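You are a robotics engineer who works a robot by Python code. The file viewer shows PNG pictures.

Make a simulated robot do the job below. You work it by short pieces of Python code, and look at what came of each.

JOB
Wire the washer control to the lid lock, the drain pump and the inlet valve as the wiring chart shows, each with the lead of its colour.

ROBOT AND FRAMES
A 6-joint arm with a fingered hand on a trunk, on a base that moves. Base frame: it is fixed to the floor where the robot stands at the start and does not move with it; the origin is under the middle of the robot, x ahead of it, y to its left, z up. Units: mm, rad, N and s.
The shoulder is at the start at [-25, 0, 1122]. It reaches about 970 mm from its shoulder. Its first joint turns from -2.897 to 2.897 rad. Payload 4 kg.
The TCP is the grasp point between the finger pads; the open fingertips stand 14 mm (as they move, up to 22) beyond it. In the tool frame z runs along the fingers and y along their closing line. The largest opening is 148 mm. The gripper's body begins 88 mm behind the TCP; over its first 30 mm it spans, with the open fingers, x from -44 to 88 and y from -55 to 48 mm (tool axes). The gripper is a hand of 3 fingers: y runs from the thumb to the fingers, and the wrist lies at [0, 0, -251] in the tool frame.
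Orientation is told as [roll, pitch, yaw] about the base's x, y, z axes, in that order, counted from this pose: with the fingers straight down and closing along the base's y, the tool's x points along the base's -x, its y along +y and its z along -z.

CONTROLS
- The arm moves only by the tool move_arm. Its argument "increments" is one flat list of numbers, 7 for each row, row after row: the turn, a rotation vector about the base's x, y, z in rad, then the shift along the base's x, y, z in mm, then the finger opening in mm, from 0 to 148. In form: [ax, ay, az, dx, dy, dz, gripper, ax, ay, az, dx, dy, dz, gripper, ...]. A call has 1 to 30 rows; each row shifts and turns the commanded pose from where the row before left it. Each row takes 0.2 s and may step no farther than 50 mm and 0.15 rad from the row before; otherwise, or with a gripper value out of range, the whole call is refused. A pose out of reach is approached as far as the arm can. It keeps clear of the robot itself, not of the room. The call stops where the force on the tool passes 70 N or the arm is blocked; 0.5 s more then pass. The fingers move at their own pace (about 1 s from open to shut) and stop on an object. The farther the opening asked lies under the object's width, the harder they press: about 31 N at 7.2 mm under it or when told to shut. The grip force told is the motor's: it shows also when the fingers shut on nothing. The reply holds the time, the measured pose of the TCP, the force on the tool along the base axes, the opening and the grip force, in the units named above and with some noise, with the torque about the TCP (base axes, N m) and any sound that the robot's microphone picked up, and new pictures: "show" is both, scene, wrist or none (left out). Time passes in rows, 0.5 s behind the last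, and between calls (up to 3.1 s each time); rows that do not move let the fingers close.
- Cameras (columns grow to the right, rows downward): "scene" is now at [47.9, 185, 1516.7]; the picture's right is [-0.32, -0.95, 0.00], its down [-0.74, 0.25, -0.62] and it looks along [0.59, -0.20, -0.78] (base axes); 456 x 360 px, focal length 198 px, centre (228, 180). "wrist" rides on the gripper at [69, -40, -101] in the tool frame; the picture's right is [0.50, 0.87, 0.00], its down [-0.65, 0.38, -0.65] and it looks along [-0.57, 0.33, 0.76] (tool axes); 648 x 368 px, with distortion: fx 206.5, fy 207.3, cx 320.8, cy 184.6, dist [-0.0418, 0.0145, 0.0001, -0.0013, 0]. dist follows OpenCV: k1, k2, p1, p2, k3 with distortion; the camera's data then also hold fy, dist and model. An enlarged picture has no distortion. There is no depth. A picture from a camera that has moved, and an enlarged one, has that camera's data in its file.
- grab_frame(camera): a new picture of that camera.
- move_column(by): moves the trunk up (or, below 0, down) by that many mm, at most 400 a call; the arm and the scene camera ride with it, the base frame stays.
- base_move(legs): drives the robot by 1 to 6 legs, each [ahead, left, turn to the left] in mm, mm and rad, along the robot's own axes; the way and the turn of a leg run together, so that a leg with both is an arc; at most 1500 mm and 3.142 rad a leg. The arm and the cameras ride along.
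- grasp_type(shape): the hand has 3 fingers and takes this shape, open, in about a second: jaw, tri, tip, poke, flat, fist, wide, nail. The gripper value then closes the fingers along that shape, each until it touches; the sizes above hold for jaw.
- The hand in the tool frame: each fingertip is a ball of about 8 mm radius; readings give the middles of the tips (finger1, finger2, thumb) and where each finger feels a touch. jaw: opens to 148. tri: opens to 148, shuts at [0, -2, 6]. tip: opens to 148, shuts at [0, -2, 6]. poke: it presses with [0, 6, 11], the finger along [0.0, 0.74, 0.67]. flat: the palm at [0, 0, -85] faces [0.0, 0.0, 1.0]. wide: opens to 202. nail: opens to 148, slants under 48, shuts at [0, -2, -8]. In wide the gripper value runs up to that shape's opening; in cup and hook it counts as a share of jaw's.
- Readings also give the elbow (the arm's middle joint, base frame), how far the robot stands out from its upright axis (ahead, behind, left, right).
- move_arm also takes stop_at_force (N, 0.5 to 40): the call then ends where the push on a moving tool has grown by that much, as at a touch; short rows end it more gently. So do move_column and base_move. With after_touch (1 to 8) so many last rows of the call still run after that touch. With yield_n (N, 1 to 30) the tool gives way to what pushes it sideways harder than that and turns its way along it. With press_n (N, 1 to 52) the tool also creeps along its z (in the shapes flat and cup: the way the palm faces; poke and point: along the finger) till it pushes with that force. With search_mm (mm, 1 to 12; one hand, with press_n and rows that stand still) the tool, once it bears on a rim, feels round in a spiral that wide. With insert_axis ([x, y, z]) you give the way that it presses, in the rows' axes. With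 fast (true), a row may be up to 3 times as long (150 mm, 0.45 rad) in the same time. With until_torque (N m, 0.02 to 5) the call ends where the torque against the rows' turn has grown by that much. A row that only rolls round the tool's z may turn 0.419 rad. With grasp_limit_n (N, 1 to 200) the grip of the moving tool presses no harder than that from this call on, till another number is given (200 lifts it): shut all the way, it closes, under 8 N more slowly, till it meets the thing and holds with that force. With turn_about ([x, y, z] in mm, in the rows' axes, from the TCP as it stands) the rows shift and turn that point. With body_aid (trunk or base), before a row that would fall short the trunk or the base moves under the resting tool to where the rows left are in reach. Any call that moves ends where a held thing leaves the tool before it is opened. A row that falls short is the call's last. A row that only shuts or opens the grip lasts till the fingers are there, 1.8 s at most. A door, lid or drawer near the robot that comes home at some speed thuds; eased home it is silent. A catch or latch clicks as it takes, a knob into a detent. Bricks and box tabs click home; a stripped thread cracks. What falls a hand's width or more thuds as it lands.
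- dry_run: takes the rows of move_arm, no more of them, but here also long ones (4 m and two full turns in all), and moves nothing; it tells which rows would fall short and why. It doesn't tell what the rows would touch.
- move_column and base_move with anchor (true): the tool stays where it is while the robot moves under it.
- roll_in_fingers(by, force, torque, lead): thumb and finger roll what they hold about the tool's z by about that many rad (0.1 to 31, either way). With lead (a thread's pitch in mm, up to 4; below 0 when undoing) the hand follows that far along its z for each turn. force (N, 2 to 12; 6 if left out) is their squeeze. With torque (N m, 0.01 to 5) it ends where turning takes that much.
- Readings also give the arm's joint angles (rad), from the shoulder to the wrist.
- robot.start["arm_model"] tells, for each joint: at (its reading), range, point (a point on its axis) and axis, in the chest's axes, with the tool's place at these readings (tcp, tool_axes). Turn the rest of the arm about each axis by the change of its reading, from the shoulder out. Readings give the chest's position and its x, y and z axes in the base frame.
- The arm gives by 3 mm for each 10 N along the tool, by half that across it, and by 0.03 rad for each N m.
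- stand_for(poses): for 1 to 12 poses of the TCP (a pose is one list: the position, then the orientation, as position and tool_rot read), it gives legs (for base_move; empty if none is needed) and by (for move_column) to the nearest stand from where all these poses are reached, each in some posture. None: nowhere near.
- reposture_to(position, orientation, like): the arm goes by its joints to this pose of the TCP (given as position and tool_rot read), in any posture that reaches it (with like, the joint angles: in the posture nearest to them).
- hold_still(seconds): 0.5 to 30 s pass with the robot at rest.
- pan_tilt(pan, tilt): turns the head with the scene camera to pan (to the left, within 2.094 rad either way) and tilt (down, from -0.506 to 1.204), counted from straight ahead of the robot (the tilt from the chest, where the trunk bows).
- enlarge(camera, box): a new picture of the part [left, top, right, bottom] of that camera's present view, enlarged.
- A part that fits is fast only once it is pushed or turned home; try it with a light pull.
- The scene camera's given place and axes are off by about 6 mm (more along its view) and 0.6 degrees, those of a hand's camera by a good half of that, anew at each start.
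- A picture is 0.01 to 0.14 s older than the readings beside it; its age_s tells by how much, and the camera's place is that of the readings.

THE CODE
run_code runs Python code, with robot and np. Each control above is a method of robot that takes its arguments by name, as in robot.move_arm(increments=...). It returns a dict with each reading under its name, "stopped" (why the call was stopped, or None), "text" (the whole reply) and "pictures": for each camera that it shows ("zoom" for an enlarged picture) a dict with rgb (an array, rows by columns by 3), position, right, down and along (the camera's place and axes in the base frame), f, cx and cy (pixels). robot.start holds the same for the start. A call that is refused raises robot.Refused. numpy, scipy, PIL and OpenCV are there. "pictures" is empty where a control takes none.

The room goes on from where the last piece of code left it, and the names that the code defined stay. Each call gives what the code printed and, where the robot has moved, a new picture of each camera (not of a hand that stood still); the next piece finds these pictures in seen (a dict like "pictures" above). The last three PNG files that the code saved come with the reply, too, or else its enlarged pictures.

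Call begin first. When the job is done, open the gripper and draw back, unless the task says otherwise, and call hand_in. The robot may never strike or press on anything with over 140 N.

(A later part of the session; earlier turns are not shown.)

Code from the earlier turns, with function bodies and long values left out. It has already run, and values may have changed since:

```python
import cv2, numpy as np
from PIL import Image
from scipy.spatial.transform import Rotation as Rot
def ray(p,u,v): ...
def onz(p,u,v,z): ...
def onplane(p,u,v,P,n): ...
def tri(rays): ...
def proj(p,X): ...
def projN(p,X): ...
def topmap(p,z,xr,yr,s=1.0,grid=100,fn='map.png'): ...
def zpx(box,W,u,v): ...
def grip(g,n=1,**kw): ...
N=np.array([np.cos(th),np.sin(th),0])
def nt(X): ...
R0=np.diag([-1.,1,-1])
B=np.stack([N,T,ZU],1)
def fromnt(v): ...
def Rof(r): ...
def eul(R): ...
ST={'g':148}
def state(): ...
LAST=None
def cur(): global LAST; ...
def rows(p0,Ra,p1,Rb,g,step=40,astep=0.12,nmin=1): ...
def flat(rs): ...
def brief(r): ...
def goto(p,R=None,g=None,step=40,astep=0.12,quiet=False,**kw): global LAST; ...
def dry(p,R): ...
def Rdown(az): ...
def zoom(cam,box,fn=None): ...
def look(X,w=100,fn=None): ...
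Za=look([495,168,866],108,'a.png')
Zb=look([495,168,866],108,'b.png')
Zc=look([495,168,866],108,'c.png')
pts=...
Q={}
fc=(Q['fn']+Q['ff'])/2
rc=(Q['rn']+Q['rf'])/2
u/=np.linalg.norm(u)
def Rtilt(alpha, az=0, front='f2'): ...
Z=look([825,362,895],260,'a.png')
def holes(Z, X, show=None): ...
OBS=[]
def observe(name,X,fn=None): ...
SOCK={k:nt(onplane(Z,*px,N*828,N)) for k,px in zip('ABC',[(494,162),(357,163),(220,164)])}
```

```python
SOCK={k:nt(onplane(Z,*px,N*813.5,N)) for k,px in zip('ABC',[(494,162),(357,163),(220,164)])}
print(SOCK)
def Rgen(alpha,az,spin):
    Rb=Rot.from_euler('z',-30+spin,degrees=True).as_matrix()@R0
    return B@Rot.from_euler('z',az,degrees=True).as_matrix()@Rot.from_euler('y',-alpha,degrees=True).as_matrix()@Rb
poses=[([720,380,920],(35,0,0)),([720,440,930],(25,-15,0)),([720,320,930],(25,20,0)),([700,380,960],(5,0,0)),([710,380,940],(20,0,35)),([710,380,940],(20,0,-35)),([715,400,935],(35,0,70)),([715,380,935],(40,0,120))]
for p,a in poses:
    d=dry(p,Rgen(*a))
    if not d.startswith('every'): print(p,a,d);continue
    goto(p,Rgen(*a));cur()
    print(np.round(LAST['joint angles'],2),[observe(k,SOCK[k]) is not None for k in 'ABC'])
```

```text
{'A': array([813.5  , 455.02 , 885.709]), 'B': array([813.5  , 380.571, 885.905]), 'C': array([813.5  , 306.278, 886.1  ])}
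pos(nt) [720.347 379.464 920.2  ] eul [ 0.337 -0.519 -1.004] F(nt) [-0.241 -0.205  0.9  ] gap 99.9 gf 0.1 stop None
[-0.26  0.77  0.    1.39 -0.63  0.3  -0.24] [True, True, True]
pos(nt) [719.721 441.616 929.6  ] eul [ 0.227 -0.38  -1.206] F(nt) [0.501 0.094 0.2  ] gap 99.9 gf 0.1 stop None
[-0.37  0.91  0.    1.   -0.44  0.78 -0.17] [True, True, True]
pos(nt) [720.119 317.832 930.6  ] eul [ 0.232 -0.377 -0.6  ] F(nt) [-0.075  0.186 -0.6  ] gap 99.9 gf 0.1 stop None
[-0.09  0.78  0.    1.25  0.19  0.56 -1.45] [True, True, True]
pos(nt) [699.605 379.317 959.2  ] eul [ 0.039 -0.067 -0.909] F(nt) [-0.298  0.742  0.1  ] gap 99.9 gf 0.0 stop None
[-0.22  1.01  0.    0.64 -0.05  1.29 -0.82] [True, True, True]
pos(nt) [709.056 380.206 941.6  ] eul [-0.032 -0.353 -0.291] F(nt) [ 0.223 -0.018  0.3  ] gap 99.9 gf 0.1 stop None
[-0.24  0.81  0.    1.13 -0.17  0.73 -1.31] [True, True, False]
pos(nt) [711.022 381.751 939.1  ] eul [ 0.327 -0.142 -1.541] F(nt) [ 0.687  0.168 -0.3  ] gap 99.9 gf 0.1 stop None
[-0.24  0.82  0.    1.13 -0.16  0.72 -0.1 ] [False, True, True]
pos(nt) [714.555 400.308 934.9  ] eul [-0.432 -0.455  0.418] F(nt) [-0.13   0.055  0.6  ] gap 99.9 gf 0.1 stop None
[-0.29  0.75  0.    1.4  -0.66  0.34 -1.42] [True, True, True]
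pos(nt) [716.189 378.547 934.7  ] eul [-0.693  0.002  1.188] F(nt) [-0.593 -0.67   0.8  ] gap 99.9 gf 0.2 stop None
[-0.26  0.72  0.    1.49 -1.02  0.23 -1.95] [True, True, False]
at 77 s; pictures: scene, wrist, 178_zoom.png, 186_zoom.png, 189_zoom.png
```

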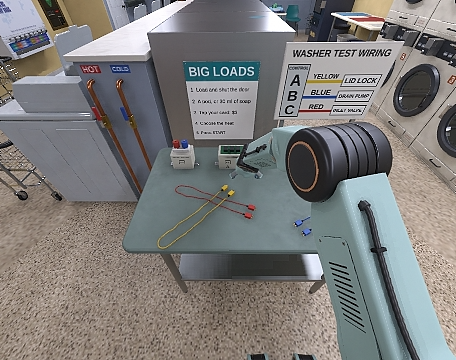

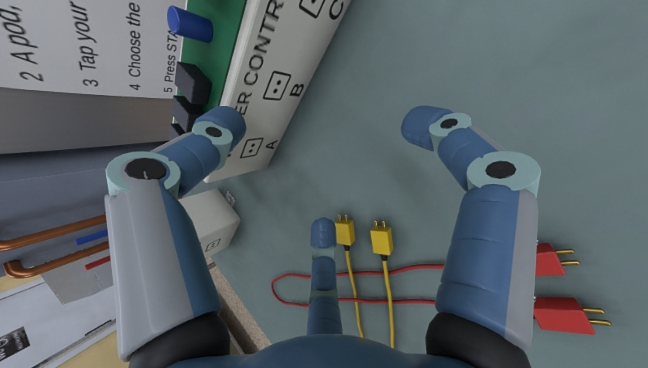

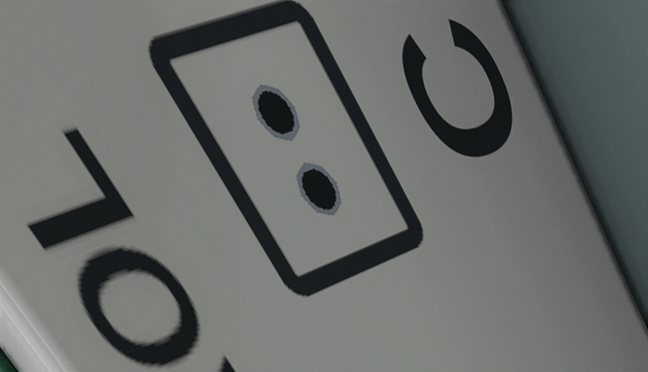

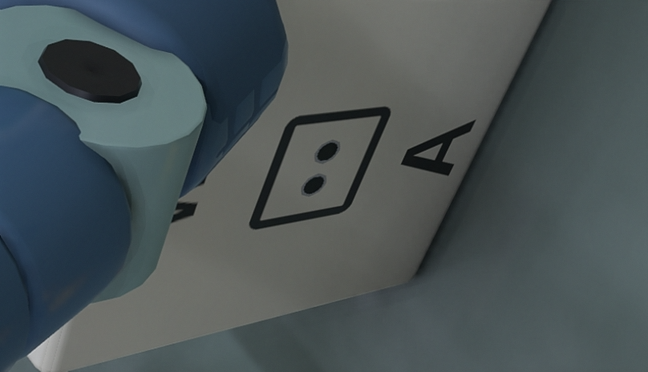

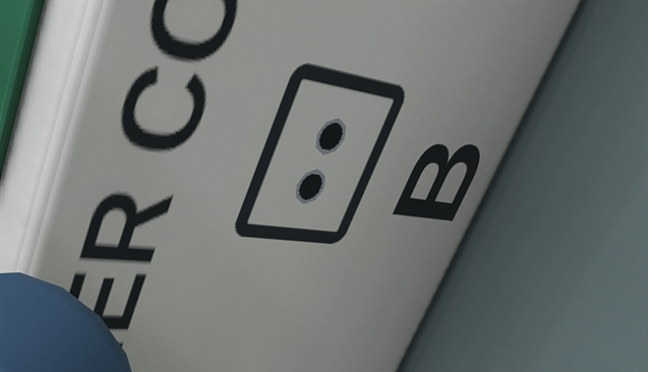

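```python
from scipy.optimize import least_squares
for o in OBS[::4]:
    Z_=o['Z'];print(o['R'].T@(Z_['position']-o['pos']),o['R'].T@Z_['along'],o['R'].T@Z_['right'],Z_['f'])
def corr(p,c):
    M=np.stack([p['right'],p['down'],p['along']],1)
    U,_,Vt=np.linalg.svd(M);M=U@Vt
    M2=M@Rot.from_rotvec(c[3:6]).as_matrix()
    q=dict(p);q['position']=p['position']+M@c[:3];q['right'],q['down'],q['along']=M2.T
    return q
def fit(obs,names,prior=True):
    def res(x):
        c=x[:6];out=[]
        for o in obs:
            i=names.index(o['name']);q=corr(o['Z'],c)
            for j in range(2):
                X=x[6+i*6+j*3:9+i*6+j*3]
                d=np.linalg.norm(fromnt(X)-q['position'])
                out+=list((proj(q,fromnt(X))-o['h'][j])/q['f']*d)
        out+=list(c[:3]/4*0.2)+list(c[3:]/0.007*0.2)
        return np.array(out)
    x0=np.concatenate([np.zeros(6)]+[np.concatenate([SOCK[k]+[0,-4,0],SOCK[k]+[0,4,0]]) for k in names])
    r0=res(x0)
    s=least_squares(res,x0,loss='soft_l1',f_scale=0.5)
    return s
s=fit(OBS,list('ABC'))
CAL=s.x[:6];print(CAL[:3],np.degrees(CAL[3:]));print(s.x[6:].reshape(-1,3));print('rms',np.sqrt(np.mean(s.fun[:-6]**2)));print(np.round(s.fun[:-6].reshape(-1,4),2))
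```

```text
[  69.741  -40.655 -100.091] [-0.567  0.326  0.757] [0.499 0.866 0.001] 1214.5
[  68.825  -40.096 -100.568] [-0.565  0.326  0.758] [0.5   0.866 0.001] 1233.0
[  68.363  -41.285 -101.122] [-0.565  0.326  0.758] [0.501 0.866 0.001] 1217.2
[  69.223  -40.167 -101.389] [-0.567  0.329  0.755] [ 0.5    0.866 -0.002] 1219.1
[ 68.186 -39.611 -99.963] [-0.566  0.327  0.756] [ 0.499  0.867 -0.002] 1230.2
[  69.68   -40.973 -101.024] [-0.567  0.326  0.757] [0.5   0.866 0.001] 1219.1
[-1.134 -3.622  5.956] [-0.344 -0.221  0.794]
[[820.117 449.537 882.884]
 [820.232 457.933 882.946]
 [819.002 374.865 882.399]
 [819.098 383.226 882.474]
 [818.279 300.235 881.71 ]
 [818.389 308.602 881.767]]
rms 0.32768481284097284
[[ 0.4   0.07  0.43  0.08]
 [ 0.25  0.17  0.22  0.18]
 [ 0.04  0.32  0.05  0.31]
 [ 0.12 -0.13  0.17 -0.13]
 [-0.1   0.04 -0.06  0.03]
 [-0.52  0.14 -0.49  0.13]
 [-0.13  0.49 -0.15  0.52]
 [-0.14  0.4  -0.15  0.41]
 [ 0.11  0.36  0.08  0.35]
 [-0.34  0.1  -0.35  0.07]
 [-0.23  0.28 -0.24  0.27]
 [-0.57  0.49 -0.57  0.45]
 [ 0.04 -0.21  0.02 -0.21]
 [ 0.27 -0.29  0.23 -0.28]
 [ 0.65 -0.29  0.56 -0.3 ]
 [-0.46 -0.44 -0.43 -0.45]
 [-0.75 -0.35 -0.75 -0.35]
 [ 0.14 -0.43  0.15 -0.41]
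 [ 0.09 -0.44  0.11 -0.45]
 [ 0.34 -0.15  0.3  -0.21]
 [ 0.49 -0.05  0.49 -0.07]
 [ 0.49 -0.23  0.47 -0.22]
 [-0.38  0.29 -0.42  0.33]
 [-0.14 -0.01 -0.15  0.02]]
at 77 s; pictures: none, as the robot has not moved
```

```python
L=[]
for i in range(8):
    p,R=cur()
    Zk=look(SOCK['B'],108);h=holes(Zk,SOCK['B'])
    hh=[( (x[0]-Zk['cx'])/Zk['f']*150,(x[1]-Zk['cy'])/Zk['f']*150) for x in h]
    print(nt(p),LAST['tool_rot'],nt(Zk['position']),np.round(np.mean(hh,0),2),LAST['robot x, y, heading'],nt(onplane(corr(Zk,CAL),*np.mean(h,0),N*819,N)))
```

```text
[716.319 378.492 934.8  ] [-0.693, 0.0, 1.185] [ 681.304  310.096 1036.9  ] [-32.11 -71.6 ] [103.5, 203.8, -0.385] [819.    378.926 882.388]
[716.319 378.492 934.8  ] [-0.693, 0.0, 1.185] [ 681.304  310.096 1036.9  ] [-32.1  -71.57] [103.5, 203.8, -0.385] [819.    378.943 882.374]
[716.319 378.492 934.8  ] [-0.693, 0.0, 1.185] [ 681.304  310.096 1036.9  ] [-32.1  -71.57] [103.5, 203.8, -0.385] [819.    378.939 882.372]
[716.319 378.492 934.8  ] [-0.693, 0.0, 1.185] [ 681.304  310.096 1036.9  ] [-32.1  -71.58] [103.5, 203.8, -0.385] [819.    378.932 882.377]
[716.319 378.492 934.8  ] [-0.693, 0.0, 1.185] [ 681.304  310.096 1036.9  ] [-32.09 -71.59] [103.5, 203.8, -0.385] [819.    378.926 882.369]
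[716.319 378.492 934.8  ] [-0.693, 0.0, 1.185] [ 681.304  310.096 1036.9  ] [-32.11 -71.57] [103.5, 203.8, -0.385] [819.    378.938 882.391]
[716.319 378.492 934.8  ] [-0.693, 0.0, 1.185] [ 681.304  310.096 1036.9  ] [-32.12 -71.57] [103.5, 203.8, -0.385] [819.    378.941 882.406]
[716.319 378.492 934.8  ] [-0.693, 0.0, 1.185] [ 681.304  310.096 1036.9  ] [-32.11 -71.59] [103.5, 203.8, -0.385] [819.    378.931 882.393]
at 81 s; pictures: scene, wrist, 209_zoom.png, 212_zoom.png, 215_zoom.png
```

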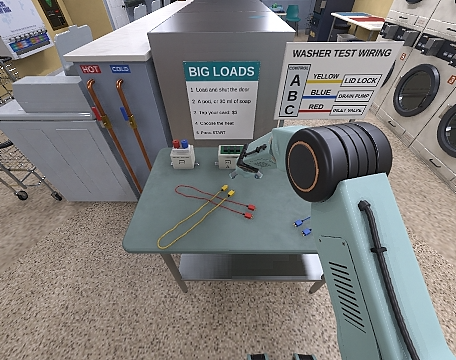

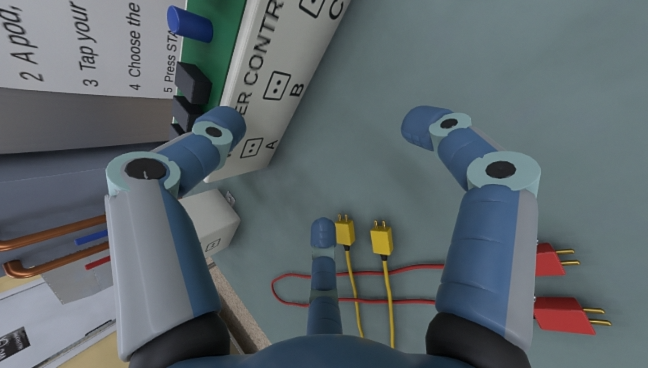

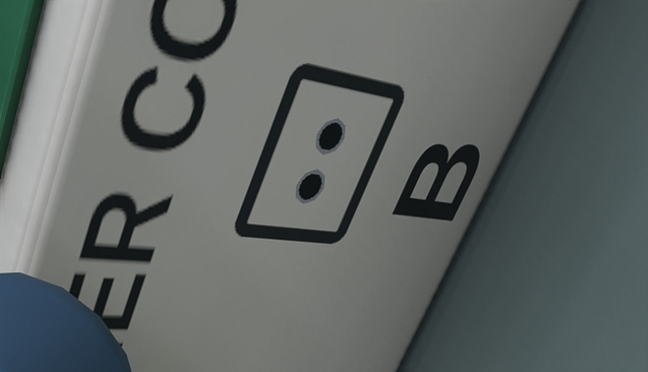

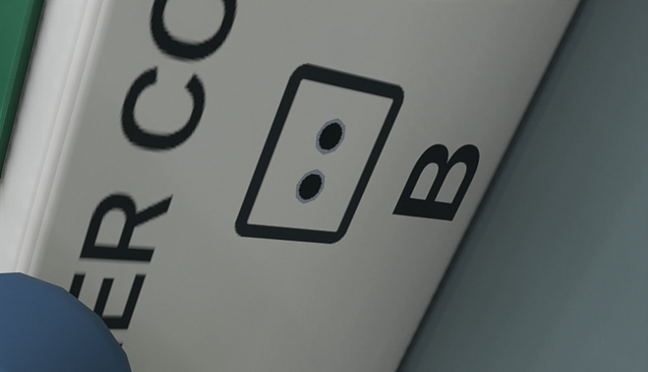

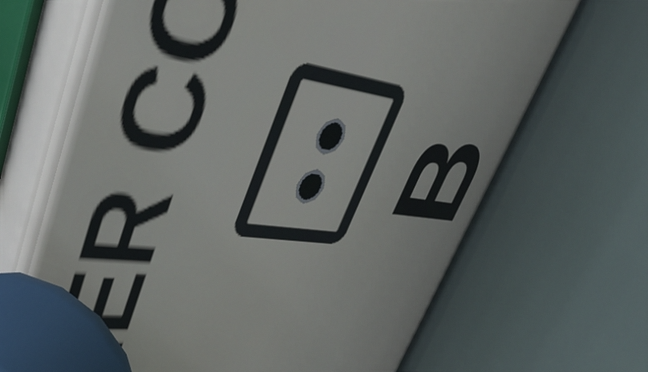

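```python
for k,v in pts.items():
    X,e=tri([ray(corr(z,CAL),*p) for z,p in zip((Za,Zb,Zc),v) if p]);Q[k]=nt(X);print(k,nt(X),np.round(e,2))
for a,b in [('rn','fn'),('rf','ff'),('rn','rf'),('fn','ff'),('p1','p2'),('rn','brn')]: print(a,b,np.linalg.norm(Q[a]-Q[b]))
# mean camera mount in the tool frame
Ms=[];ps=[]
for o in OBS:
    Z_=o['Z'];ps.append(o['R'].T@(Z_['position']-o['pos']));Ms.append(o['R'].T@np.stack([Z_['right'],Z_['down'],Z_['along']],1))
CP=np.mean(ps,0);CM=Rot.from_matrix(Ms).mean().as_matrix();print(CP,np.std(ps,0),CM)
for az,p in [(119,[497,175,860]),(-50,[640,430,860]),(-110,[526,355,860])]:
    for spin in (0,120,-120):
        R=Rgen(45,az,spin)
        print(az,spin,robot.stand_for(poses=[list(map(float,fromnt(p)))+list(map(float,eul(R)))])['text'][:200].replace('\n',' | '))
```

```text
rn [497.879 162.821 850.241] [0.41 0.4  0.04]
fn [486.084 184.871 850.423] [0.3  0.14 0.21]
ff [501.34  192.797 849.67 ] [0.49 0.32 0.24]
rf [513.162 170.542 849.678] [0.62 0.44 0.2 ]
p1 [485.797 194.803 844.032] [0.37 0.2  0.22]
p2 [493.217 198.712 844.026] [0.39 0.19 0.26]
brn [497.725 162.355 838.033] [0.29 0.29]
bfn [486.002 184.374 838.351] [0.01 0.01]
boot [510.038 157.071 843.804] [0.62 0.31 0.34]
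rn fn 25.007727246273358
rf ff 25.20015503499185
rn rf 17.131743008069467
fn ff 17.208338002680414
p1 p2 8.387173632897175
rn brn 12.217653432623182
[  69.012  -40.417 -100.693] [0.829 0.8   0.524] [[ 0.5   -0.656 -0.566]
 [ 0.866  0.378  0.327]
 [-0.    -0.654  0.757]]
119 0 legs: [[75.0, 0.0, 0.0]] | by: 0.0
119 120 legs: [[75.0, 0.0, 0.0]] | by: 0.0
119 -120 legs: [[75.0, 0.0, 0.0]] | by: 0.0
-50 0 legs: [[75.0, 0.0, 0.0]] | by: 0.0
-50 120 legs: [[75.0, 0.0, 0.0]] | by: 0.0
-50 -120 legs: [[75.0, 0.0, 0.0]] | by: 0.0
-110 0 legs: [[75.0, 75.0, 0.0]] | by: 0.0
-110 120 legs: [[75.0, 75.0, 0.0]] | by: 0.0
-110 -120 legs: [[75.0, 75.0, 0.0]] | by: 0.0
at 81 s; pictures: scene, wrist
```

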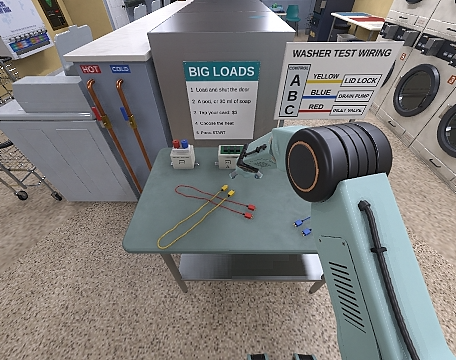

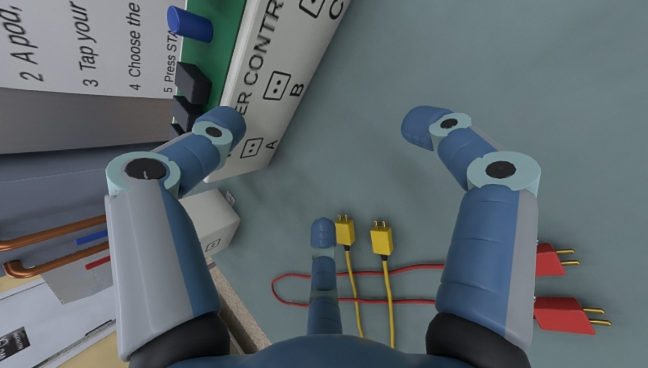

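```python
AM=robot.start['arm_model']
Jat=np.array(AM['at']);Jr=np.array(AM['range']);Jp=np.array(AM['point']);Jax=np.array(AM['axis'])
TA=np.array(AM['tool_axes']).T
def fk(q,ch):
    cp,cR=ch
    R=np.eye(3);t=np.zeros(3);P=[]
    for i in range(7):
        P.append(cp+cR@(R@Jp[i]+t))
        if i==2: continue
        Ri=Rot.from_rotvec(Jax[i]/np.linalg.norm(Jax[i])*(q[i]-Jat[i])).as_matrix()
        t=t+R@(Jp[i]-Ri@Jp[i]);R=R@Ri
    return cp+cR@(R@np.array(AM['tcp'])+t),cR@R@TA,P
def chest(r=None):
    r=r or LAST
    return np.array(r['chest position']),np.array(r['chest axes']).T
cur();p,R,P=fk(LAST['joint angles'],chest());print(nt(p),nt(np.array(LAST['position'])),eul(R),LAST['tool_rot'],[nt(x) for x in P])
IDX=[0,1,3,4,5,6]
def ik(p,R,q0,ch):
    q0=np.array(q0,float)
    def f(x):
        q=q0.copy();q[IDX]=x;pp,RR,_=fk(q,ch)
        return np.r_[(pp-fromnt(p))/200,Rot.from_matrix(RR@R.T).as_rotvec()]
    lo,hi=Jr[IDX,0].copy(),Jr[IDX,1].copy();lo[[3,5]]=-7;hi[[3,5]]=7
    s=least_squares(f,np.clip(q0[IDX],lo+1e-3,hi-1e-3),bounds=(lo,hi))
    q=q0.copy();q[IDX]=s.x
    return q,np.linalg.norm(s.fun)*200
qn=[0,0.7,0,1.3,0,0.8,0]
for az,p in [(119,[497,175,860]),(-50,[640,430,860]),(-110,[526,355,860]),(0,[790,380,900])]:
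    for spin in (0,120,-120):
        q,e=ik(p,Rgen(45,az,spin),qn,chest());print(az,spin,np.round(q,2),round(e,1))
```

```text
[714.448 379.529 934.28 ] [716.319 378.492 934.8  ] [-0.692 -0.     1.186] [-0.693, 0.0, 1.185] [array([-29.232, 229.515, 955.988]), array([  -6.601,  229.532, 1121.947]), array([  75.541,  248.913, 1196.065]), array([ 291.265,  301.507, 1340.439]), array([ 393.063,  330.655, 1290.773]), array([ 554.533,  379.9  , 1127.263]), array([ 599.164,  379.78 , 1073.404])]
119 0 [ 0.34  0.99  0.    1.23  0.53  1.46 -3.72] 0.0
119 120 [0.34 0.99 0.   1.23 0.53 1.46 0.47] 0.0
119 -120 [ 0.34  0.99  0.    1.23  0.53  1.46 -1.62] 0.0
-50 0 [-0.56  1.01  0.    1.21 -1.08  1.02  1.08] 0.0
-50 120 [-0.56  1.01  0.    1.21 -1.08  1.02 -1.01] 0.0
-50 -120 [-0.56  1.01  0.    1.21  2.06 -1.02  0.03] 0.0
-110 0 [-0.45  1.09  0.    1.01 -0.56  1.56  1.54] 0.0
-110 120 [-0.45  1.09  0.    1.01 -0.56  1.56 -0.56] 0.0
-110 -120 [-0.45  1.09  0.    1.01 -0.56  1.56  3.63] 0.0
0 0 [-0.24  0.94  0.    1.19 -1.07  0.22  0.16] 0.0
0 120 [-0.24  0.94  0.    1.19 -1.07  0.22 -1.93] 0.0
0 -120 [-0.24  0.94  0.    1.19 -1.07  0.22  2.25] 0.0
at 82 s; pictures: scene, wrist
```

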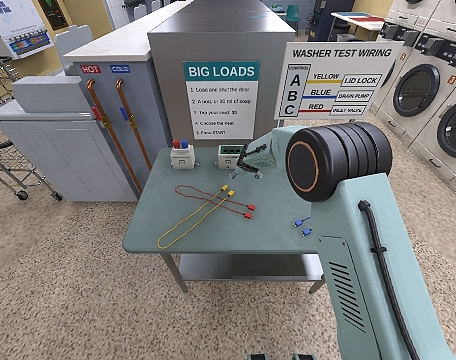

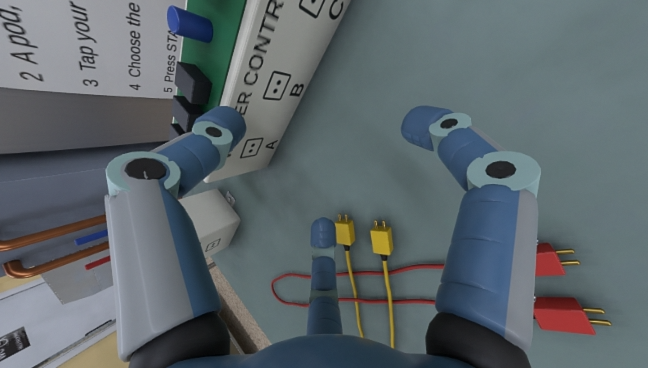

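```python
goto([620,380,1000],Rgen(20,0,60))
goto([560,380,1130],Rgen(10,0,0))
r=robot.move_column(by=-150);print(r['text'])
cur()
for az,p in [(119,[497,175,860]),(-50,[640,430,860]),(-110,[526,355,860]),(0,[790,454,900]),(0,[790,304,900]),(0,[790,100,900])]:
    for spin in (120,-120):
        q,e=ik(p,Rgen(45,az,spin),qn,chest());print(az,spin,np.round(q,2),round(e,1))
```

```text
pos(nt) [620.274 380.406 999.5  ] eul [-0.181 -0.306  0.174] F(nt) [ 0.465 -0.352  0.5  ] gap 99.9 gf 0.1 stop None
pos(nt) [ 558.701  378.611 1130.1  ] eul [ 0.081 -0.149 -0.912] F(nt) [-0.279  0.427  0.4  ] gap 99.9 gf 0.0 stop None
t: 89.9
position: [659.9, 144.4, 980.0]
tool_rot: [0.083, -0.149, -0.91]
wrist_force: [0.7, -0.4, -0.2]
ft_torque: [0.01, 0.01, 0.02]
finger_gap: 99.9
gripper_force: 0.1
shape: jaw
fingertips: [[50.4, 28.6, 5.9], [-49.9, 29.3, 6.2], [0.5, -57.8, 5.9]]
joint angles: [-0.311, 0.293, 0.0, 1.354, -0.127, 1.138, -0.705]
elbow: [279.1, 187.2, 1284.6]
trunk travel left (down, up): [-122.0, 195.0]
robot x, y, heading: [103.5, 203.8, -0.385]
stands out: [613.0, 317.0, 335.0, 260.0]
chest position: [43.7, 229.2, 980.8]
chest axes: [[0.9081, -0.3644, -0.2063], [0.3724, 0.9281, 0.0], [0.1915, -0.0768, 0.9785]]
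head pan, tilt: [-0.002, 0.798]
119 120 [0.35 0.7  0.   1.2  0.55 1.69 0.58] 0.0
119 -120 [ 0.35  0.7   0.    1.2   0.55  1.69 -1.51] 0.0
-50 120 [-0.58  0.73  0.    1.18 -1.    1.17 -1.23] 0.0
-50 -120 [-0.58  0.73  0.    1.18 -1.    1.17  2.96] 0.0
-110 120 [-0.47  0.83  0.    0.97 -0.6   1.78 -0.67] 0.0
-110 -120 [-0.47  0.83  0.    0.97 -0.6   1.78  3.52] 0.0
0 120 [-0.36  0.77  0.    0.95 -0.61  0.55 -2.4 ] 0.0
0 -120 [-0.36  0.77  0.    0.95 -0.61  0.55  1.79] 0.0
0 120 [-0.13  0.64  0.    1.18 -0.31  0.35 -2.78] 0.0
0 -120 [-0.13  0.64  0.    1.18 -0.31  0.35  1.41] 0.0
0 120 [ 0.21  0.67  0.    1.13 -2.67 -0.4  -0.56] 0.0
0 -120 [0.21 0.67 0.   1.13 0.47 0.4  0.49] 0.0
at 90 s; pictures: scene, wrist
```

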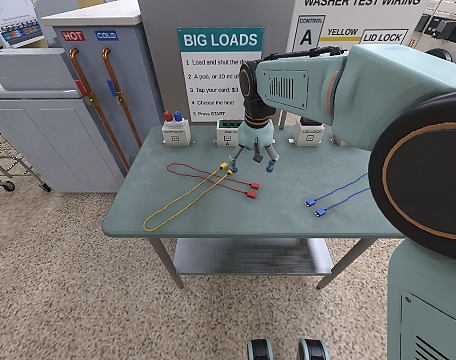

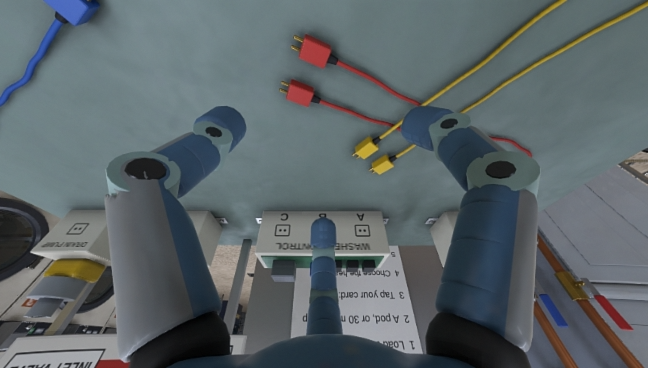

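```python
from scipy.spatial import ConvexHull
TZ=837.8;PL,PW,PH=25.1,17.2,12.3
# plug frame: origin at the middle of the front face, x along the pins, y left, z up
BOX=np.array([[x,y,z] for x in(-PL,0) for y in(-PW/2,PW/2) for z in(-PH/2,PH/2)])
EDG=[(i,j) for i in range(8) for j in range(i) if (BOX[i]!=BOX[j]).sum()==1]
PIN=np.array([[9,-4.2,0],[9,4.2,0]])
def cmask(rgb,col):
    h=cv2.cvtColor(np.ascontiguousarray(rgb),cv2.COLOR_RGB2HSV).astype(int);H,S_,V=h[...,0],h[...,1],h[...,2]
    if col=='y': m=(H>17)&(H<35)&(S_>130)&(V>55)
    if col=='r': m=((H<8)|(H>170))&(S_>110)&(V>40)
    if col=='b': m=(H>106)&(H<125)&(S_>150)&(V>50)
    return m.astype('u1')
def pp(Z,Xnt):
    u,v=projN(Z,np.array(Xnt)@B.T);return np.stack([u,v],-1)
def hull_dist(poly,P):
    h=ConvexHull(poly);return (P@h.equations[:,:2].T+h.equations[:,2]).max(1)
def contour(Z,col,X):
    s=np.linalg.norm(pp(Z,np.array(X)+[0,0,0])-pp(Z,np.array(X)+B.T@Z['right']))
    m=cmask(Z['rgb'],col);k=int(s*5.5)|1
    m=cv2.morphologyEx(m,cv2.MORPH_CLOSE,np.ones((3,3),'u1'))
    m=cv2.morphologyEx(m,cv2.MORPH_OPEN,cv2.getStructuringElement(cv2.MORPH_ELLIPSE,(k,k)))
    cs,_=cv2.findContours(m,cv2.RETR_EXTERNAL,cv2.CHAIN_APPROX_NONE)
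    c0=pp(Z,X);c=min(cs,key=lambda c:np.linalg.norm(c[:,0].mean(0)-c0))[:,0].astype(float)
    c=c[(c[:,0]>1)&(c[:,1]>1)&(c[:,0]<m.shape[1]-2)&(c[:,1]<m.shape[0]-2)]
    return c,s
def Rz(az): return Rot.from_euler('z',az,degrees=True).as_matrix()
def fit_flat(Zs,col,ctr,az,freez=False):
    cs=[contour(Z,col,[ctr[0],ctr[1],TZ+6]) for Z in Zs]
    def pose(x): 
        R=Rz(x[2]);return np.array([x[0],x[1],TZ+PH/2+(x[3] if freez else 0)])+R@[PL/2,0,0],R
    def f(x):
        p,R=pose(x)
        return np.concatenate([hull_dist(pp(Z,BOX@R.T+p),c)/s for Z,(c,s) in zip(Zs,cs)]+[[x[3]*0.01]])
    c0=nt(onz(Zs[0],*cs[0][0].mean(0),TZ+6))
    best=min([least_squares(f,[c0[0],c0[1],az+d,0],loss='soft_l1',f_scale=0.2) for d in(-15,0,15)],key=lambda s:s.cost)
    print('plug centre',best.x,'rms',np.sqrt(np.mean(best.fun**2)))
    return best.x,pose(best.x)
def overlay(Z,p,R,fn=None,extra=()):
    im=np.ascontiguousarray(Z['rgb']).copy();u=pp(Z,BOX@R.T+p)
    I=lambda a:(int(round(a[0]*16)),int(round(a[1]*16)))
    for i,j in EDG: cv2.line(im,I(u[i]),I(u[j]),(0,255,0),1,cv2.LINE_AA,4)
    for t in PIN:
        a=pp(Z,np.array([t*[0,1,1],t])@R.T+p);cv2.line(im,I(a[0]),I(a[1]),(255,0,255),1,cv2.LINE_AA,4)
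    for X in extra: cv2.drawMarker(im,tuple(int(round(v)) for v in pp(Z,X)),(0,255,255),cv2.MARKER_CROSS,10,1)
    if fn: Image.fromarray(im).save(fn)
    return im
def clook(X,w=108,fn=None): return corr(look(X,w,fn),CAL)
W=corr(seen['wrist'],CAL)
for px in [(366,148),(381,164)]: print(nt(onz(W,*px,TZ+8)))
goto([670,440,920],Rgen(0,0,0),g=120)
ZY=clook([665,440,845],170,'a.png')
```

```text
[653.625 437.286 845.8  ]
[684.707 464.463 845.8  ]
pos(nt) [654.374 430.974 928.5  ] eul [ 0.011 -0.019 -0.907] F(nt) [0.668 0.484 0.2  ] gap 118.2 gf 0.0 stop None
at 92 s; pictures: scene, wrist, a.png
```

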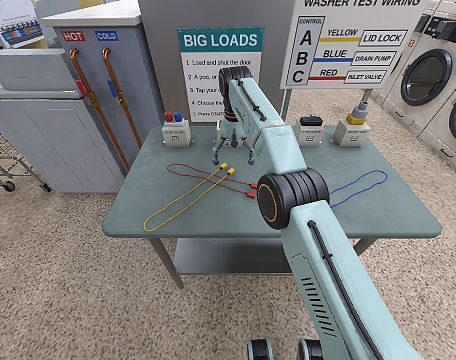

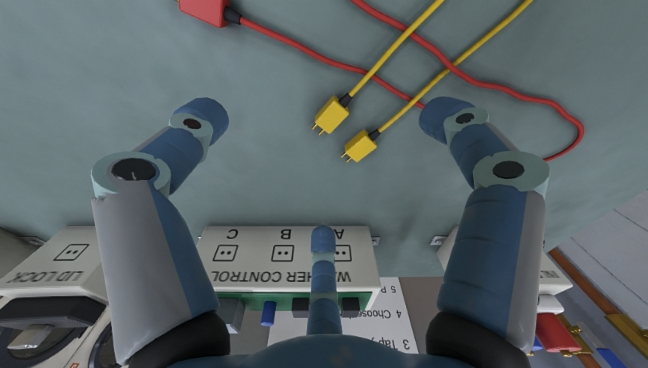

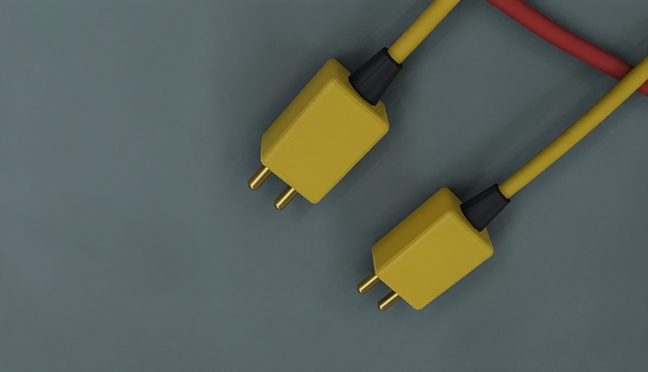

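```python
print(LAST['text'])
y1=fit_flat([ZY],'y',[653,437],-45);y2=fit_flat([ZY],'y',[684,464],-45)
im=overlay(ZY,*y1[1]);Zt=dict(ZY);Zt['rgb']=im;overlay(Zt,*y2[1],'a.png')
r=robot.pan_tilt(pan=0,tilt=1.2);S=r['pictures']['scene'];print(nt(S['position']))
```

```text
t: 92.2
position: [767.9, 155.8, 928.5]
tool_rot: [0.011, -0.019, -0.907]
wrist_force: [0.8, 0.2, 0.2]
ft_torque: [0.04, -0.03, 0.02]
finger_gap: 118.2
gripper_force: 0.0
shape: jaw
fingertips: [[58.6, 34.2, 5.4], [-57.3, 33.5, 5.6], [0.2, -67.8, 5.7]]
joint angles: [-0.319, 0.965, 0.0, 0.255, -0.07, 1.702, -0.745]
elbow: [427.2, 185.8, 1091.4]
out of reach, approached as far as the arm can: row 4 (row 4: the arm is stretched; short by 19.0 mm and 0.017 rad)
joints allow a turn about the tool's z of: [3.665, -2.269]
trunk travel left (down, up): [-122.0, 195.0]
robot x, y, heading: [103.4, 203.8, -0.385]
stands out: [717.0, 317.0, 335.0, 260.0]
chest position: [42.5, 229.7, 980.3]
chest axes: [[0.9082, -0.3644, -0.2057], [0.3724, 0.9281, 0.0], [0.1909, -0.0766, 0.9786]]
head pan, tilt: [-0.002, 0.798]
plug centre [650.834 437.985 -41.55    0.   ] rms 0.549863826468081
plug centre [682.882 467.114 -44.735   0.   ] rms 0.5477851265642519
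[  65.389  438.967 1346.8  ]
at 93 s; pictures: scene, wrist, a.png
```

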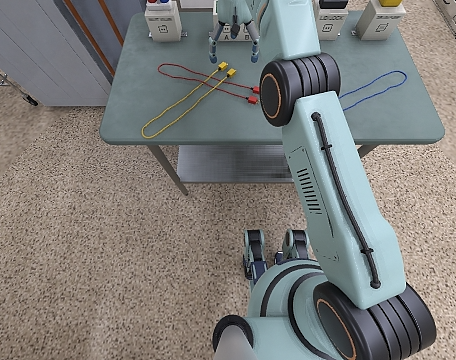

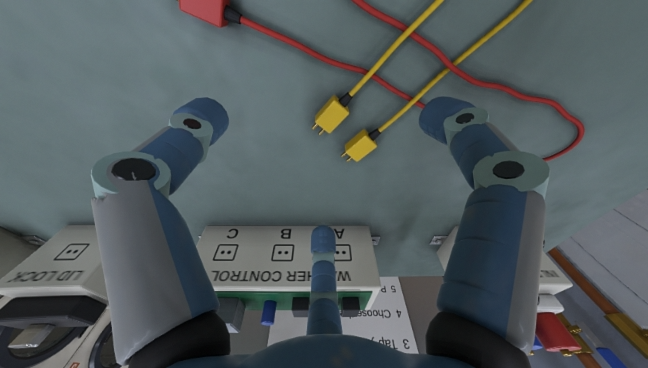

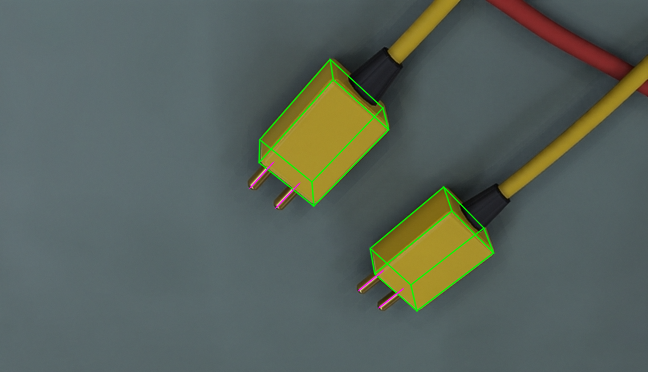

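```python
r=robot.pan_tilt(pan=-0.1,tilt=0.6)
goto([650,380,960],Rgen(15,0,0),g=32)
goto([700,380,960],Rgen(20,0,120))
goto([740,345,920],Rgen(45,0,120))
print(LAST['joint angles'])
def tips(r=None):
    r=r or LAST
    return np.array([nt(np.array(r['position'])+Rof(r)@np.array(f)) for f in r['fingertips']])
def step(d,n=1,g=None,rot=(0,0,0),**kw):
    global LAST
    if g is not None: ST['g']=g
    LAST=robot.move_arm(increments=flat([list(fromnt(rot)/n)+list(fromnt(d)/n)+[ST['g']]]*n),**kw)
    return LAST
goto([740,345,872],Rgen(45,0,120))
r=step([0,0,-22],11,stop_at_force=2);print(r['text']);print(tips())
step([0,0,15],2)
```

```text
pos(nt) [651.063 380.496 958.6  ] eul [ 0.137 -0.223 -0.919] F(nt) [-0.241 -0.205 -0.2  ] gap 67.2 gf 0.0 stop None
pos(nt) [698.582 380.523 961.4  ] eul [-0.347 -0.001  1.187] F(nt) [-0.148 -0.167 -0.1  ] gap 32.4 gf 0.1 stop None
pos(nt) [740.997 347.133 919.6  ] eul [-0.788  0.002  1.193] F(nt) [0.241 0.205 0.3  ] gap 32.7 gf 0.0 stop None
[-0.211, 0.501, 0.0, 1.386, -0.592, 0.319, -2.463]
pos(nt) [738.588 344.009 872.2  ] eul [-0.782 -0.004  1.188] F(nt) [ 0.984 -0.035  0.   ] gap 32.7 gf 0.0 stop None
t: 106.2
position: [815.2, 44.4, 861.7]
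tool_rot: [-0.782, -0.003, 1.188]
wrist_force: [-0.3, -0.8, 0.2]
ft_torque: [0.0, 0.02, 0.02]
finger_gap: 32.7
gripper_force: 0.1
shape: jaw
fingertips: [[19.9, 10.9, 5.9], [-20.6, 11.9, 7.2], [-0.6, -24.3, 5.7]]
touch: [[16.8, 15.2, 14.7], -, -]
joint angles: [-0.204, 0.572, 0.0, 1.435, -0.833, 0.229, -2.204]
elbow: [352.9, 156.7, 1216.0]
joints allow a turn about the tool's z of: [5.236, -0.873]
trunk travel left (down, up): [-124.0, 193.0]
robot x, y, heading: [103.5, 203.8, -0.385]
stands out: [750.0, 317.0, 343.0, 260.0]
chest position: [43.9, 228.7, 980.7]
chest axes: [[0.9082, -0.3644, -0.2059], [0.3724, 0.9281, 0.0], [0.1911, -0.0767, 0.9786]]
head pan, tilt: [-0.098, 0.602]
stopped in row 7: the force on the tool changed by as much as was asked; the commanded pose now lies on the row's line, as far along as the tool got
[[736.224 325.393 849.773]
 [736.454 365.898 848.267]
 [761.07  345.804 874.782]]
at 107 s; pictures: scene, wrist
```

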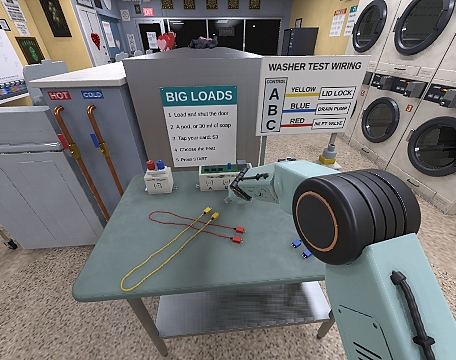

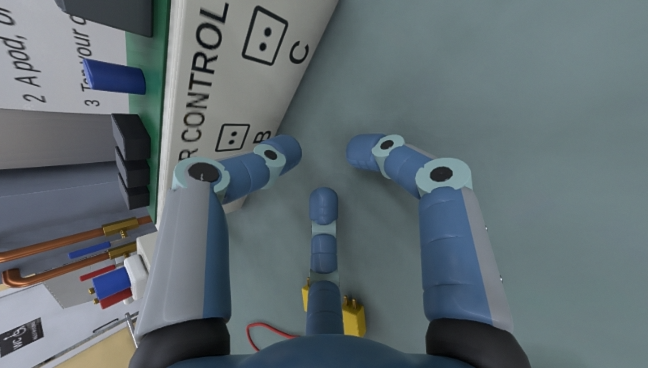

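```python
def touchline(r):
    return [l for l in r['text'].split('\n') if l.startswith('touch') or l.startswith('sound') or 'heard' in l or 'click' in l or l.startswith('stopped') or 'reach' in l]
Zf=corr(zoom('wrist',[230,100,470,236],'a.png'),CAL)
for al in (45,55,62):
    goto([740,360,880],Rgen(al,0,120),g=28,quiet=True)
    goto([740,360,868],Rgen(al,0,120),quiet=True)
    r=step([0,0,-14],14,stop_at_force=1.5);print(al,brief(r)[:110],r['joint angles']);print(touchline(r)[:1],r['fingertips']);print(tips())
    if 'touch' in r:
        for t_ in r['touch']:
            if isinstance(t_,list): print('contact at',nt(np.array(r['position'])+Rof(r)@np.array(t_)))
    step([0,0,15],2)
print(r.get('touch'))
```

```text
45 pos(nt) [741.961 358.945 861.7  ] eul [-0.791  0.005  1.186] F(nt) [ 0.521 -0.76   0.8  ] gap 27.5 gf 0.1 stop [-0.234, 0.588, 0.0, 1.412, -0.915, 0.255, -2.115]
['touch: [-, [-14.8, 14.5, 15.2], -]'] [[18.6, 10.6, 5.8], [-19.1, 11.5, 6.1], [-0.1, -21.7, 5.7]]
[[738.584 340.296 850.178]
 [738.261 377.992 849.138]
 [761.272 359.053 873.121]]
contact at [742.611 373.638 840.628]
55 pos(nt) [739.284 360.24  860.5  ] eul [-0.964  0.     1.185] F(nt) [-0.096  1.578  0.6  ] gap 28.3 gf 0.1 stop [-0.241, 0.574, 0.0, 1.559, -2.154, 0.271, -0.873]
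["stopped in row 10: the force on the tool changed by as much as was asked; the commanded pose now lies on the row's line, as far along as the tool got"] [[19.0, 9.9, 5.9], [-18.8, 10.6, 5.4], [-0.1, -21.7, 5.7]]
[[738.418 341.243 849.003]
 [737.743 379.046 848.713]
 [756.341 360.279 875.076]]
62 pos(nt) [739.972 359.87  861.8  ] eul [-1.079 -0.005  1.194] F(nt) [-0.445 -0.502  0.3  ] gap 28.0 gf 0.2 stop [-0.243, 0.583, 0.0, 1.63, -2.548, 0.415, -0.482]
['touch: [[32.9, 27.1, -4.7], [-33.1, 27.4, -4.8], -]'] [[19.4, 11.1, 6.2], [-18.3, 11.7, 6.4], [-0.1, -21.7, 5.7]]
[[740.301 340.535 848.991]
 [739.989 378.237 848.556]
 [755.243 359.971 878.237]]
contact at [723.21  326.987 839.967]
contact at [722.622 392.985 840.08 ]
[[32.9, 27.1, -4.7], [-33.1, 27.4, -4.8], None]
at 123 s; pictures: scene, wrist, a.png
```

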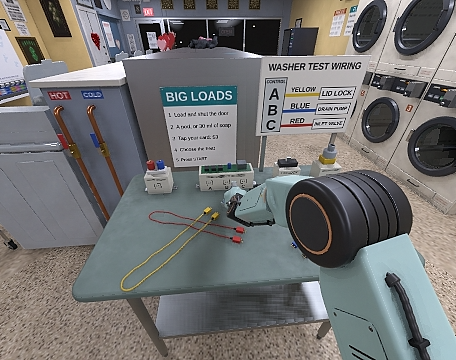

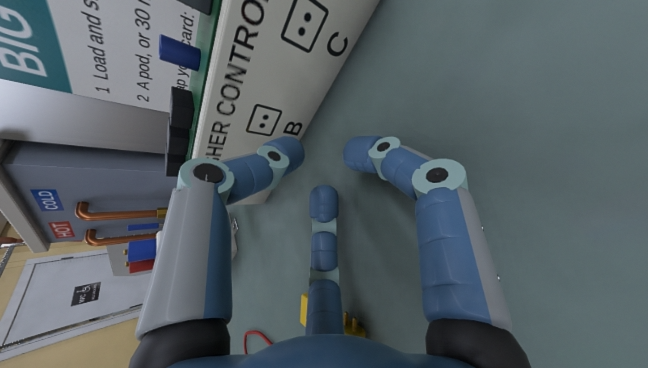

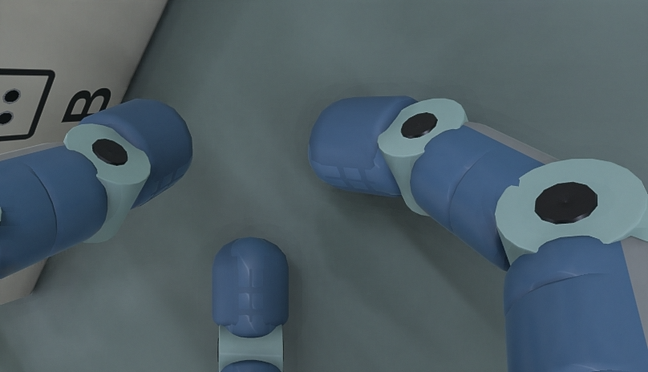

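```python
ALPHA=56;SPIN=120
PT=np.array([0,9.6,9.0])   # pinch point in the tool frame (thumb foremost)
def grasp_pose(x,dz=0,back=8.4,alpha=None,spin=None):
    alpha=ALPHA if alpha is None else alpha
    R=Rgen(alpha,x[2],SPIN if spin is None else spin)
    P=np.array([x[0],x[1],849.8+dz])+Rz(x[2])@[-back,0,0]
    return P-nt(R@PT),R
goto([730,380,930],Rgen(56,0,120),g=38)
p,R=grasp_pose(y2[0],dz=30)
print(dry(p+[0,0,40],R))
goto(p+[0,0,40],R);goto(p,R);print(LAST['joint angles'])
Zg=clook([y2[0][0],y2[0][1],845],150)
f2=fit_flat([Zg],'y',y2[0],y2[0][2]);overlay(Zg,*f2[1],'a.png')
f3=fit_flat([Zg,ZY],'y',y2[0],y2[0][2],freez=True)
```

```text
pos(nt) [731.988 380.803 929.3  ] eul [-0.983 -0.004  1.19 ] F(nt) [-0.24  -0.743 -0.3  ] gap 37.1 gf 0.1 stop None
every row is in reach
fingertips at the last pose, as now bent (base frame): [[780.0, 181.0, 920.0], [823.0, 199.0, 920.0], [811.0, 170.0, 953.0]]
pos(nt) [673.873 473.625 934.7  ] eul [-0.969 -0.002  0.411] F(nt) [-0.597  1.485 -0.4  ] gap 37.4 gf 0.0 stop None
pos(nt) [675.913 474.984 891.2  ] eul [-0.983  0.     0.411] F(nt) [-0.149  0.371  0.8  ] gap 37.4 gf 0.1 stop None
[-0.646, 0.853, 0.0, 0.972, -1.189, 1.264, -1.265]
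plug centre [689.809 468.959 -26.505   0.   ] rms 2.822987463207218
plug centre [686.351 467.604 -45.282  -4.081] rms 3.0862683167890914
at 129 s; pictures: scene, wrist, a.png
```

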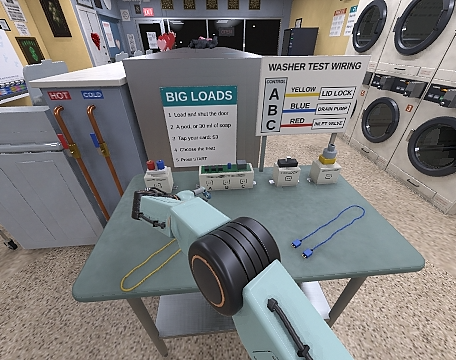

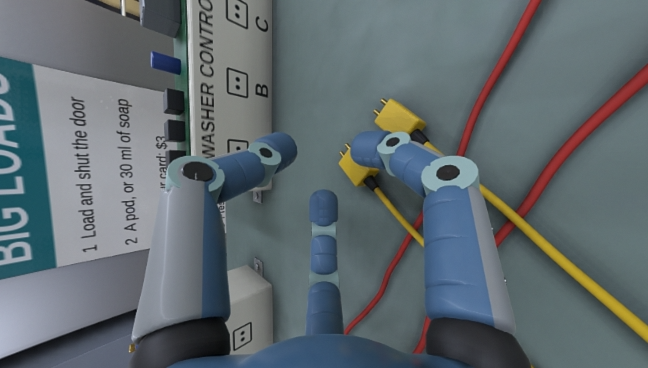

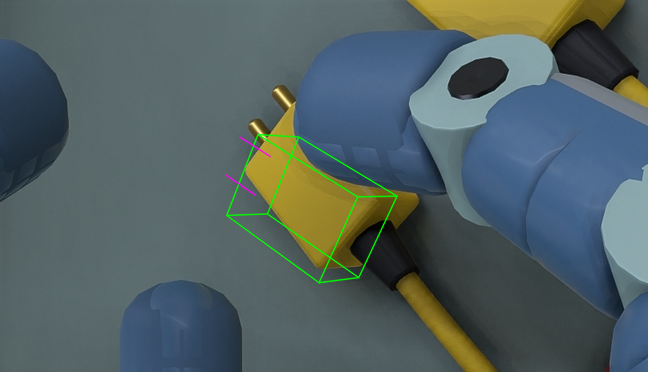

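```python
overlay(Zg,*y2[1],'a.png')
CP=np.array([69.28,-40,-101.])
def campose(W=None):
    W=W or robot.grab_frame(camera='wrist')['pictures']['wrist']
    M=np.stack([W['right'],W['down'],W['along']],1);R=Rot.from_matrix(M@CM.T).as_matrix()
    return np.array(W['position'])-R@CP,R
print('target',p)
for i in range(4):
    step([0,0,3 if i%2==0 else -3]);a,_=cur();b,Rb=campose();print(nt(a),nt(b),eul(Rb),LAST['tool_rot'])
```

```text
target [675.428 474.5   892.791]
[676.581 475.468 893.4  ] [676.498 475.071 894.057] [-0.982  0.001  0.414] [-0.983, 0.0, 0.411]
[675.764 475.355 890.9  ] [676.125 474.624 889.868] [-0.983  0.     0.413] [-0.983, 0.0, 0.411]
[675.691 474.464 893.5  ] [675.786 473.986 893.438] [-0.981  0.001  0.411] [-0.983, 0.0, 0.411]
[676.358 475.486 891.   ] [676.745 473.605 890.62 ] [-0.984  0.     0.412] [-0.983, 0.0, 0.411]
at 133 s; pictures: scene, wrist, a.png
```

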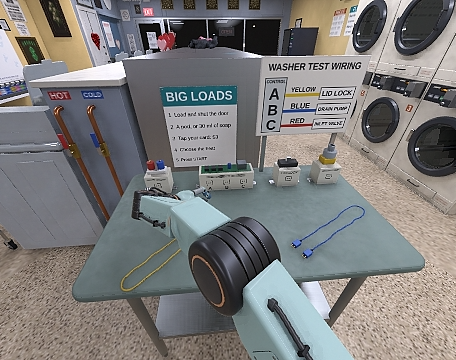

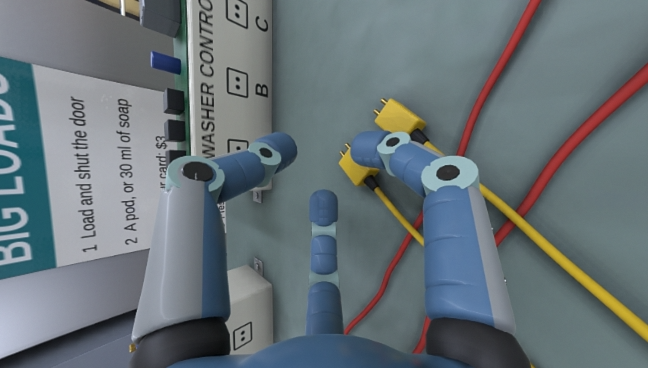

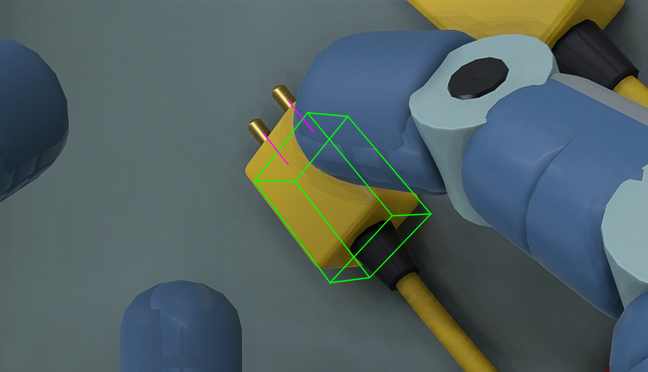

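```python
SOCK={k:s.x[6:].reshape(3,2,3).mean(1)[i] for i,k in enumerate('ABC')}
cur();print([observe(k,SOCK[k]) is not None for k in 'BC'])
def uncorr(q,c):
    M2=np.stack([q['right'],q['down'],q['along']],1);M=M2@Rot.from_rotvec(c[3:6]).as_matrix().T
    p=dict(q);p['position']=q['position']-M@c[:3];p['right'],p['down'],p['along']=M.T
    return p
ZYr=uncorr(ZY,CAL);Zgr=uncorr(Zg,CAL)
# observation list: (camera, point name, pixel)
PO=[]
for o in OBS:
    for j in range(2): PO.append((o['Z'],o['name']+str(j),o['h'][j]))
for k,v in pts.items():
    for z,p_ in zip((Za,Zb,Zc),v):
        if p_ and k!='boot': PO.append((z,k,np.array(p_,float)))
PO+=[(ZYr,'y0',np.array([359.,291])),(ZYr,'y1',np.array([380.,308])),(Zgr,'y0',np.array([277.,88])),(Zgr,'y1',np.array([253.,122])),(ZYr,'yb',np.array([504.,191])),(Zgr,'yb',np.array([407.,281]))]
names=sorted({n_ for _,n_,_ in PO})
key=lambda z:tuple(np.round(z['position'],1))
views=sorted({key(z) for z,_,_ in PO})
X0=np.array([nt(tri([ray(corr(z,CAL),*p_) for z,m,p_ in PO if m==n_])[0]) for n_ in names])
def res(x,usez=True):
    c=x[:6];X=x[6:6+3*len(names)].reshape(-1,3);V=x[6+3*len(names):].reshape(-1,6);out=[]
    for z,n_,p_ in PO:
        q=corr(z,c+V[views.index(key(z))]);Xb=fromnt(X[names.index(n_)])
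        out+=list((proj(q,Xb)-p_)/q['f']*np.linalg.norm(Xb-q['position'])/(0.08 if n_[0] in 'ABC' else 0.25))
    out+=list((V[:,:3]/0.45).ravel())+list((V[:,3:]/0.0012).ravel())+list(c[:3]/4)+list(c[3:]/0.007)
    if usez:
        g=lambda n_:X[names.index(n_),2]
        out+=[(g('brn')-840.3)/0.5,(g('bfn')-840.3)/0.5,(g('y0')-g('p1'))/0.3,(g('y1')-g('p2'))/0.3,(g('A0')-g('C0'))/0.2,(g('A1')-g('A0'))/0.05]
    return np.array(out)
for usez in (False,True):
    s2=least_squares(res,np.r_[CAL,X0.ravel(),np.zeros(6*len(views))],args=(usez,))
    print(s2.x[:3],np.degrees(s2.x[3:6]),s2.cost,len(s2.fun)-len(s2.x))
    XX=dict(zip(names,s2.x[6:6+3*len(names)].reshape(-1,3)))
    print({k:np.round(v,1).tolist() for k,v in XX.items()})
```

```text
[True, True]
[-1.196 -0.472  3.322] [-0.053 -0.146  0.247] 23.719829228649843 109
{'A0': [818.6, 449.9, 885.0], 'A1': [818.7, 458.3, 885.0], 'B0': [818.1, 375.2, 885.0], 'B1': [818.1, 383.6, 885.0], 'C0': [817.6, 300.5, 884.9], 'C1': [817.6, 308.9, 884.9], 'bfn': [485.9, 184.1, 840.8], 'brn': [498.0, 162.1, 840.4], 'ff': [501.0, 192.3, 853.1], 'fn': [485.8, 184.2, 854.0], 'p1': [485.4, 194.1, 847.5], 'p2': [492.8, 198.1, 847.5], 'rf': [513.0, 170.1, 853.2], 'rn': [497.7, 162.2, 854.0], 'y0': [693.8, 448.9, 848.6], 'y1': [699.4, 455.1, 848.8], 'yb': [664.2, 482.7, 849.2]}
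[-1.185 -0.427  3.385] [-0.048 -0.146  0.22 ] 23.970098238490205 115
{'A0': [818.6, 449.9, 885.0], 'A1': [818.7, 458.3, 885.0], 'B0': [818.1, 375.2, 885.0], 'B1': [818.1, 383.6, 885.0], 'C0': [817.6, 300.5, 885.0], 'C1': [817.6, 308.9, 885.0], 'bfn': [486.0, 184.1, 840.4], 'brn': [498.0, 162.0, 840.3], 'ff': [501.1, 192.3, 852.9], 'fn': [485.9, 184.2, 853.9], 'p1': [485.4, 194.1, 847.4], 'p2': [492.9, 198.1, 847.3], 'rf': [513.1, 170.1, 853.0], 'rn': [497.8, 162.2, 853.8], 'y0': [694.8, 448.9, 847.4], 'y1': [700.6, 455.1, 847.3], 'yb': [665.2, 483.0, 847.6]}
at 133 s; pictures: scene, wrist, 302_zoom.png, 305_zoom.png
```

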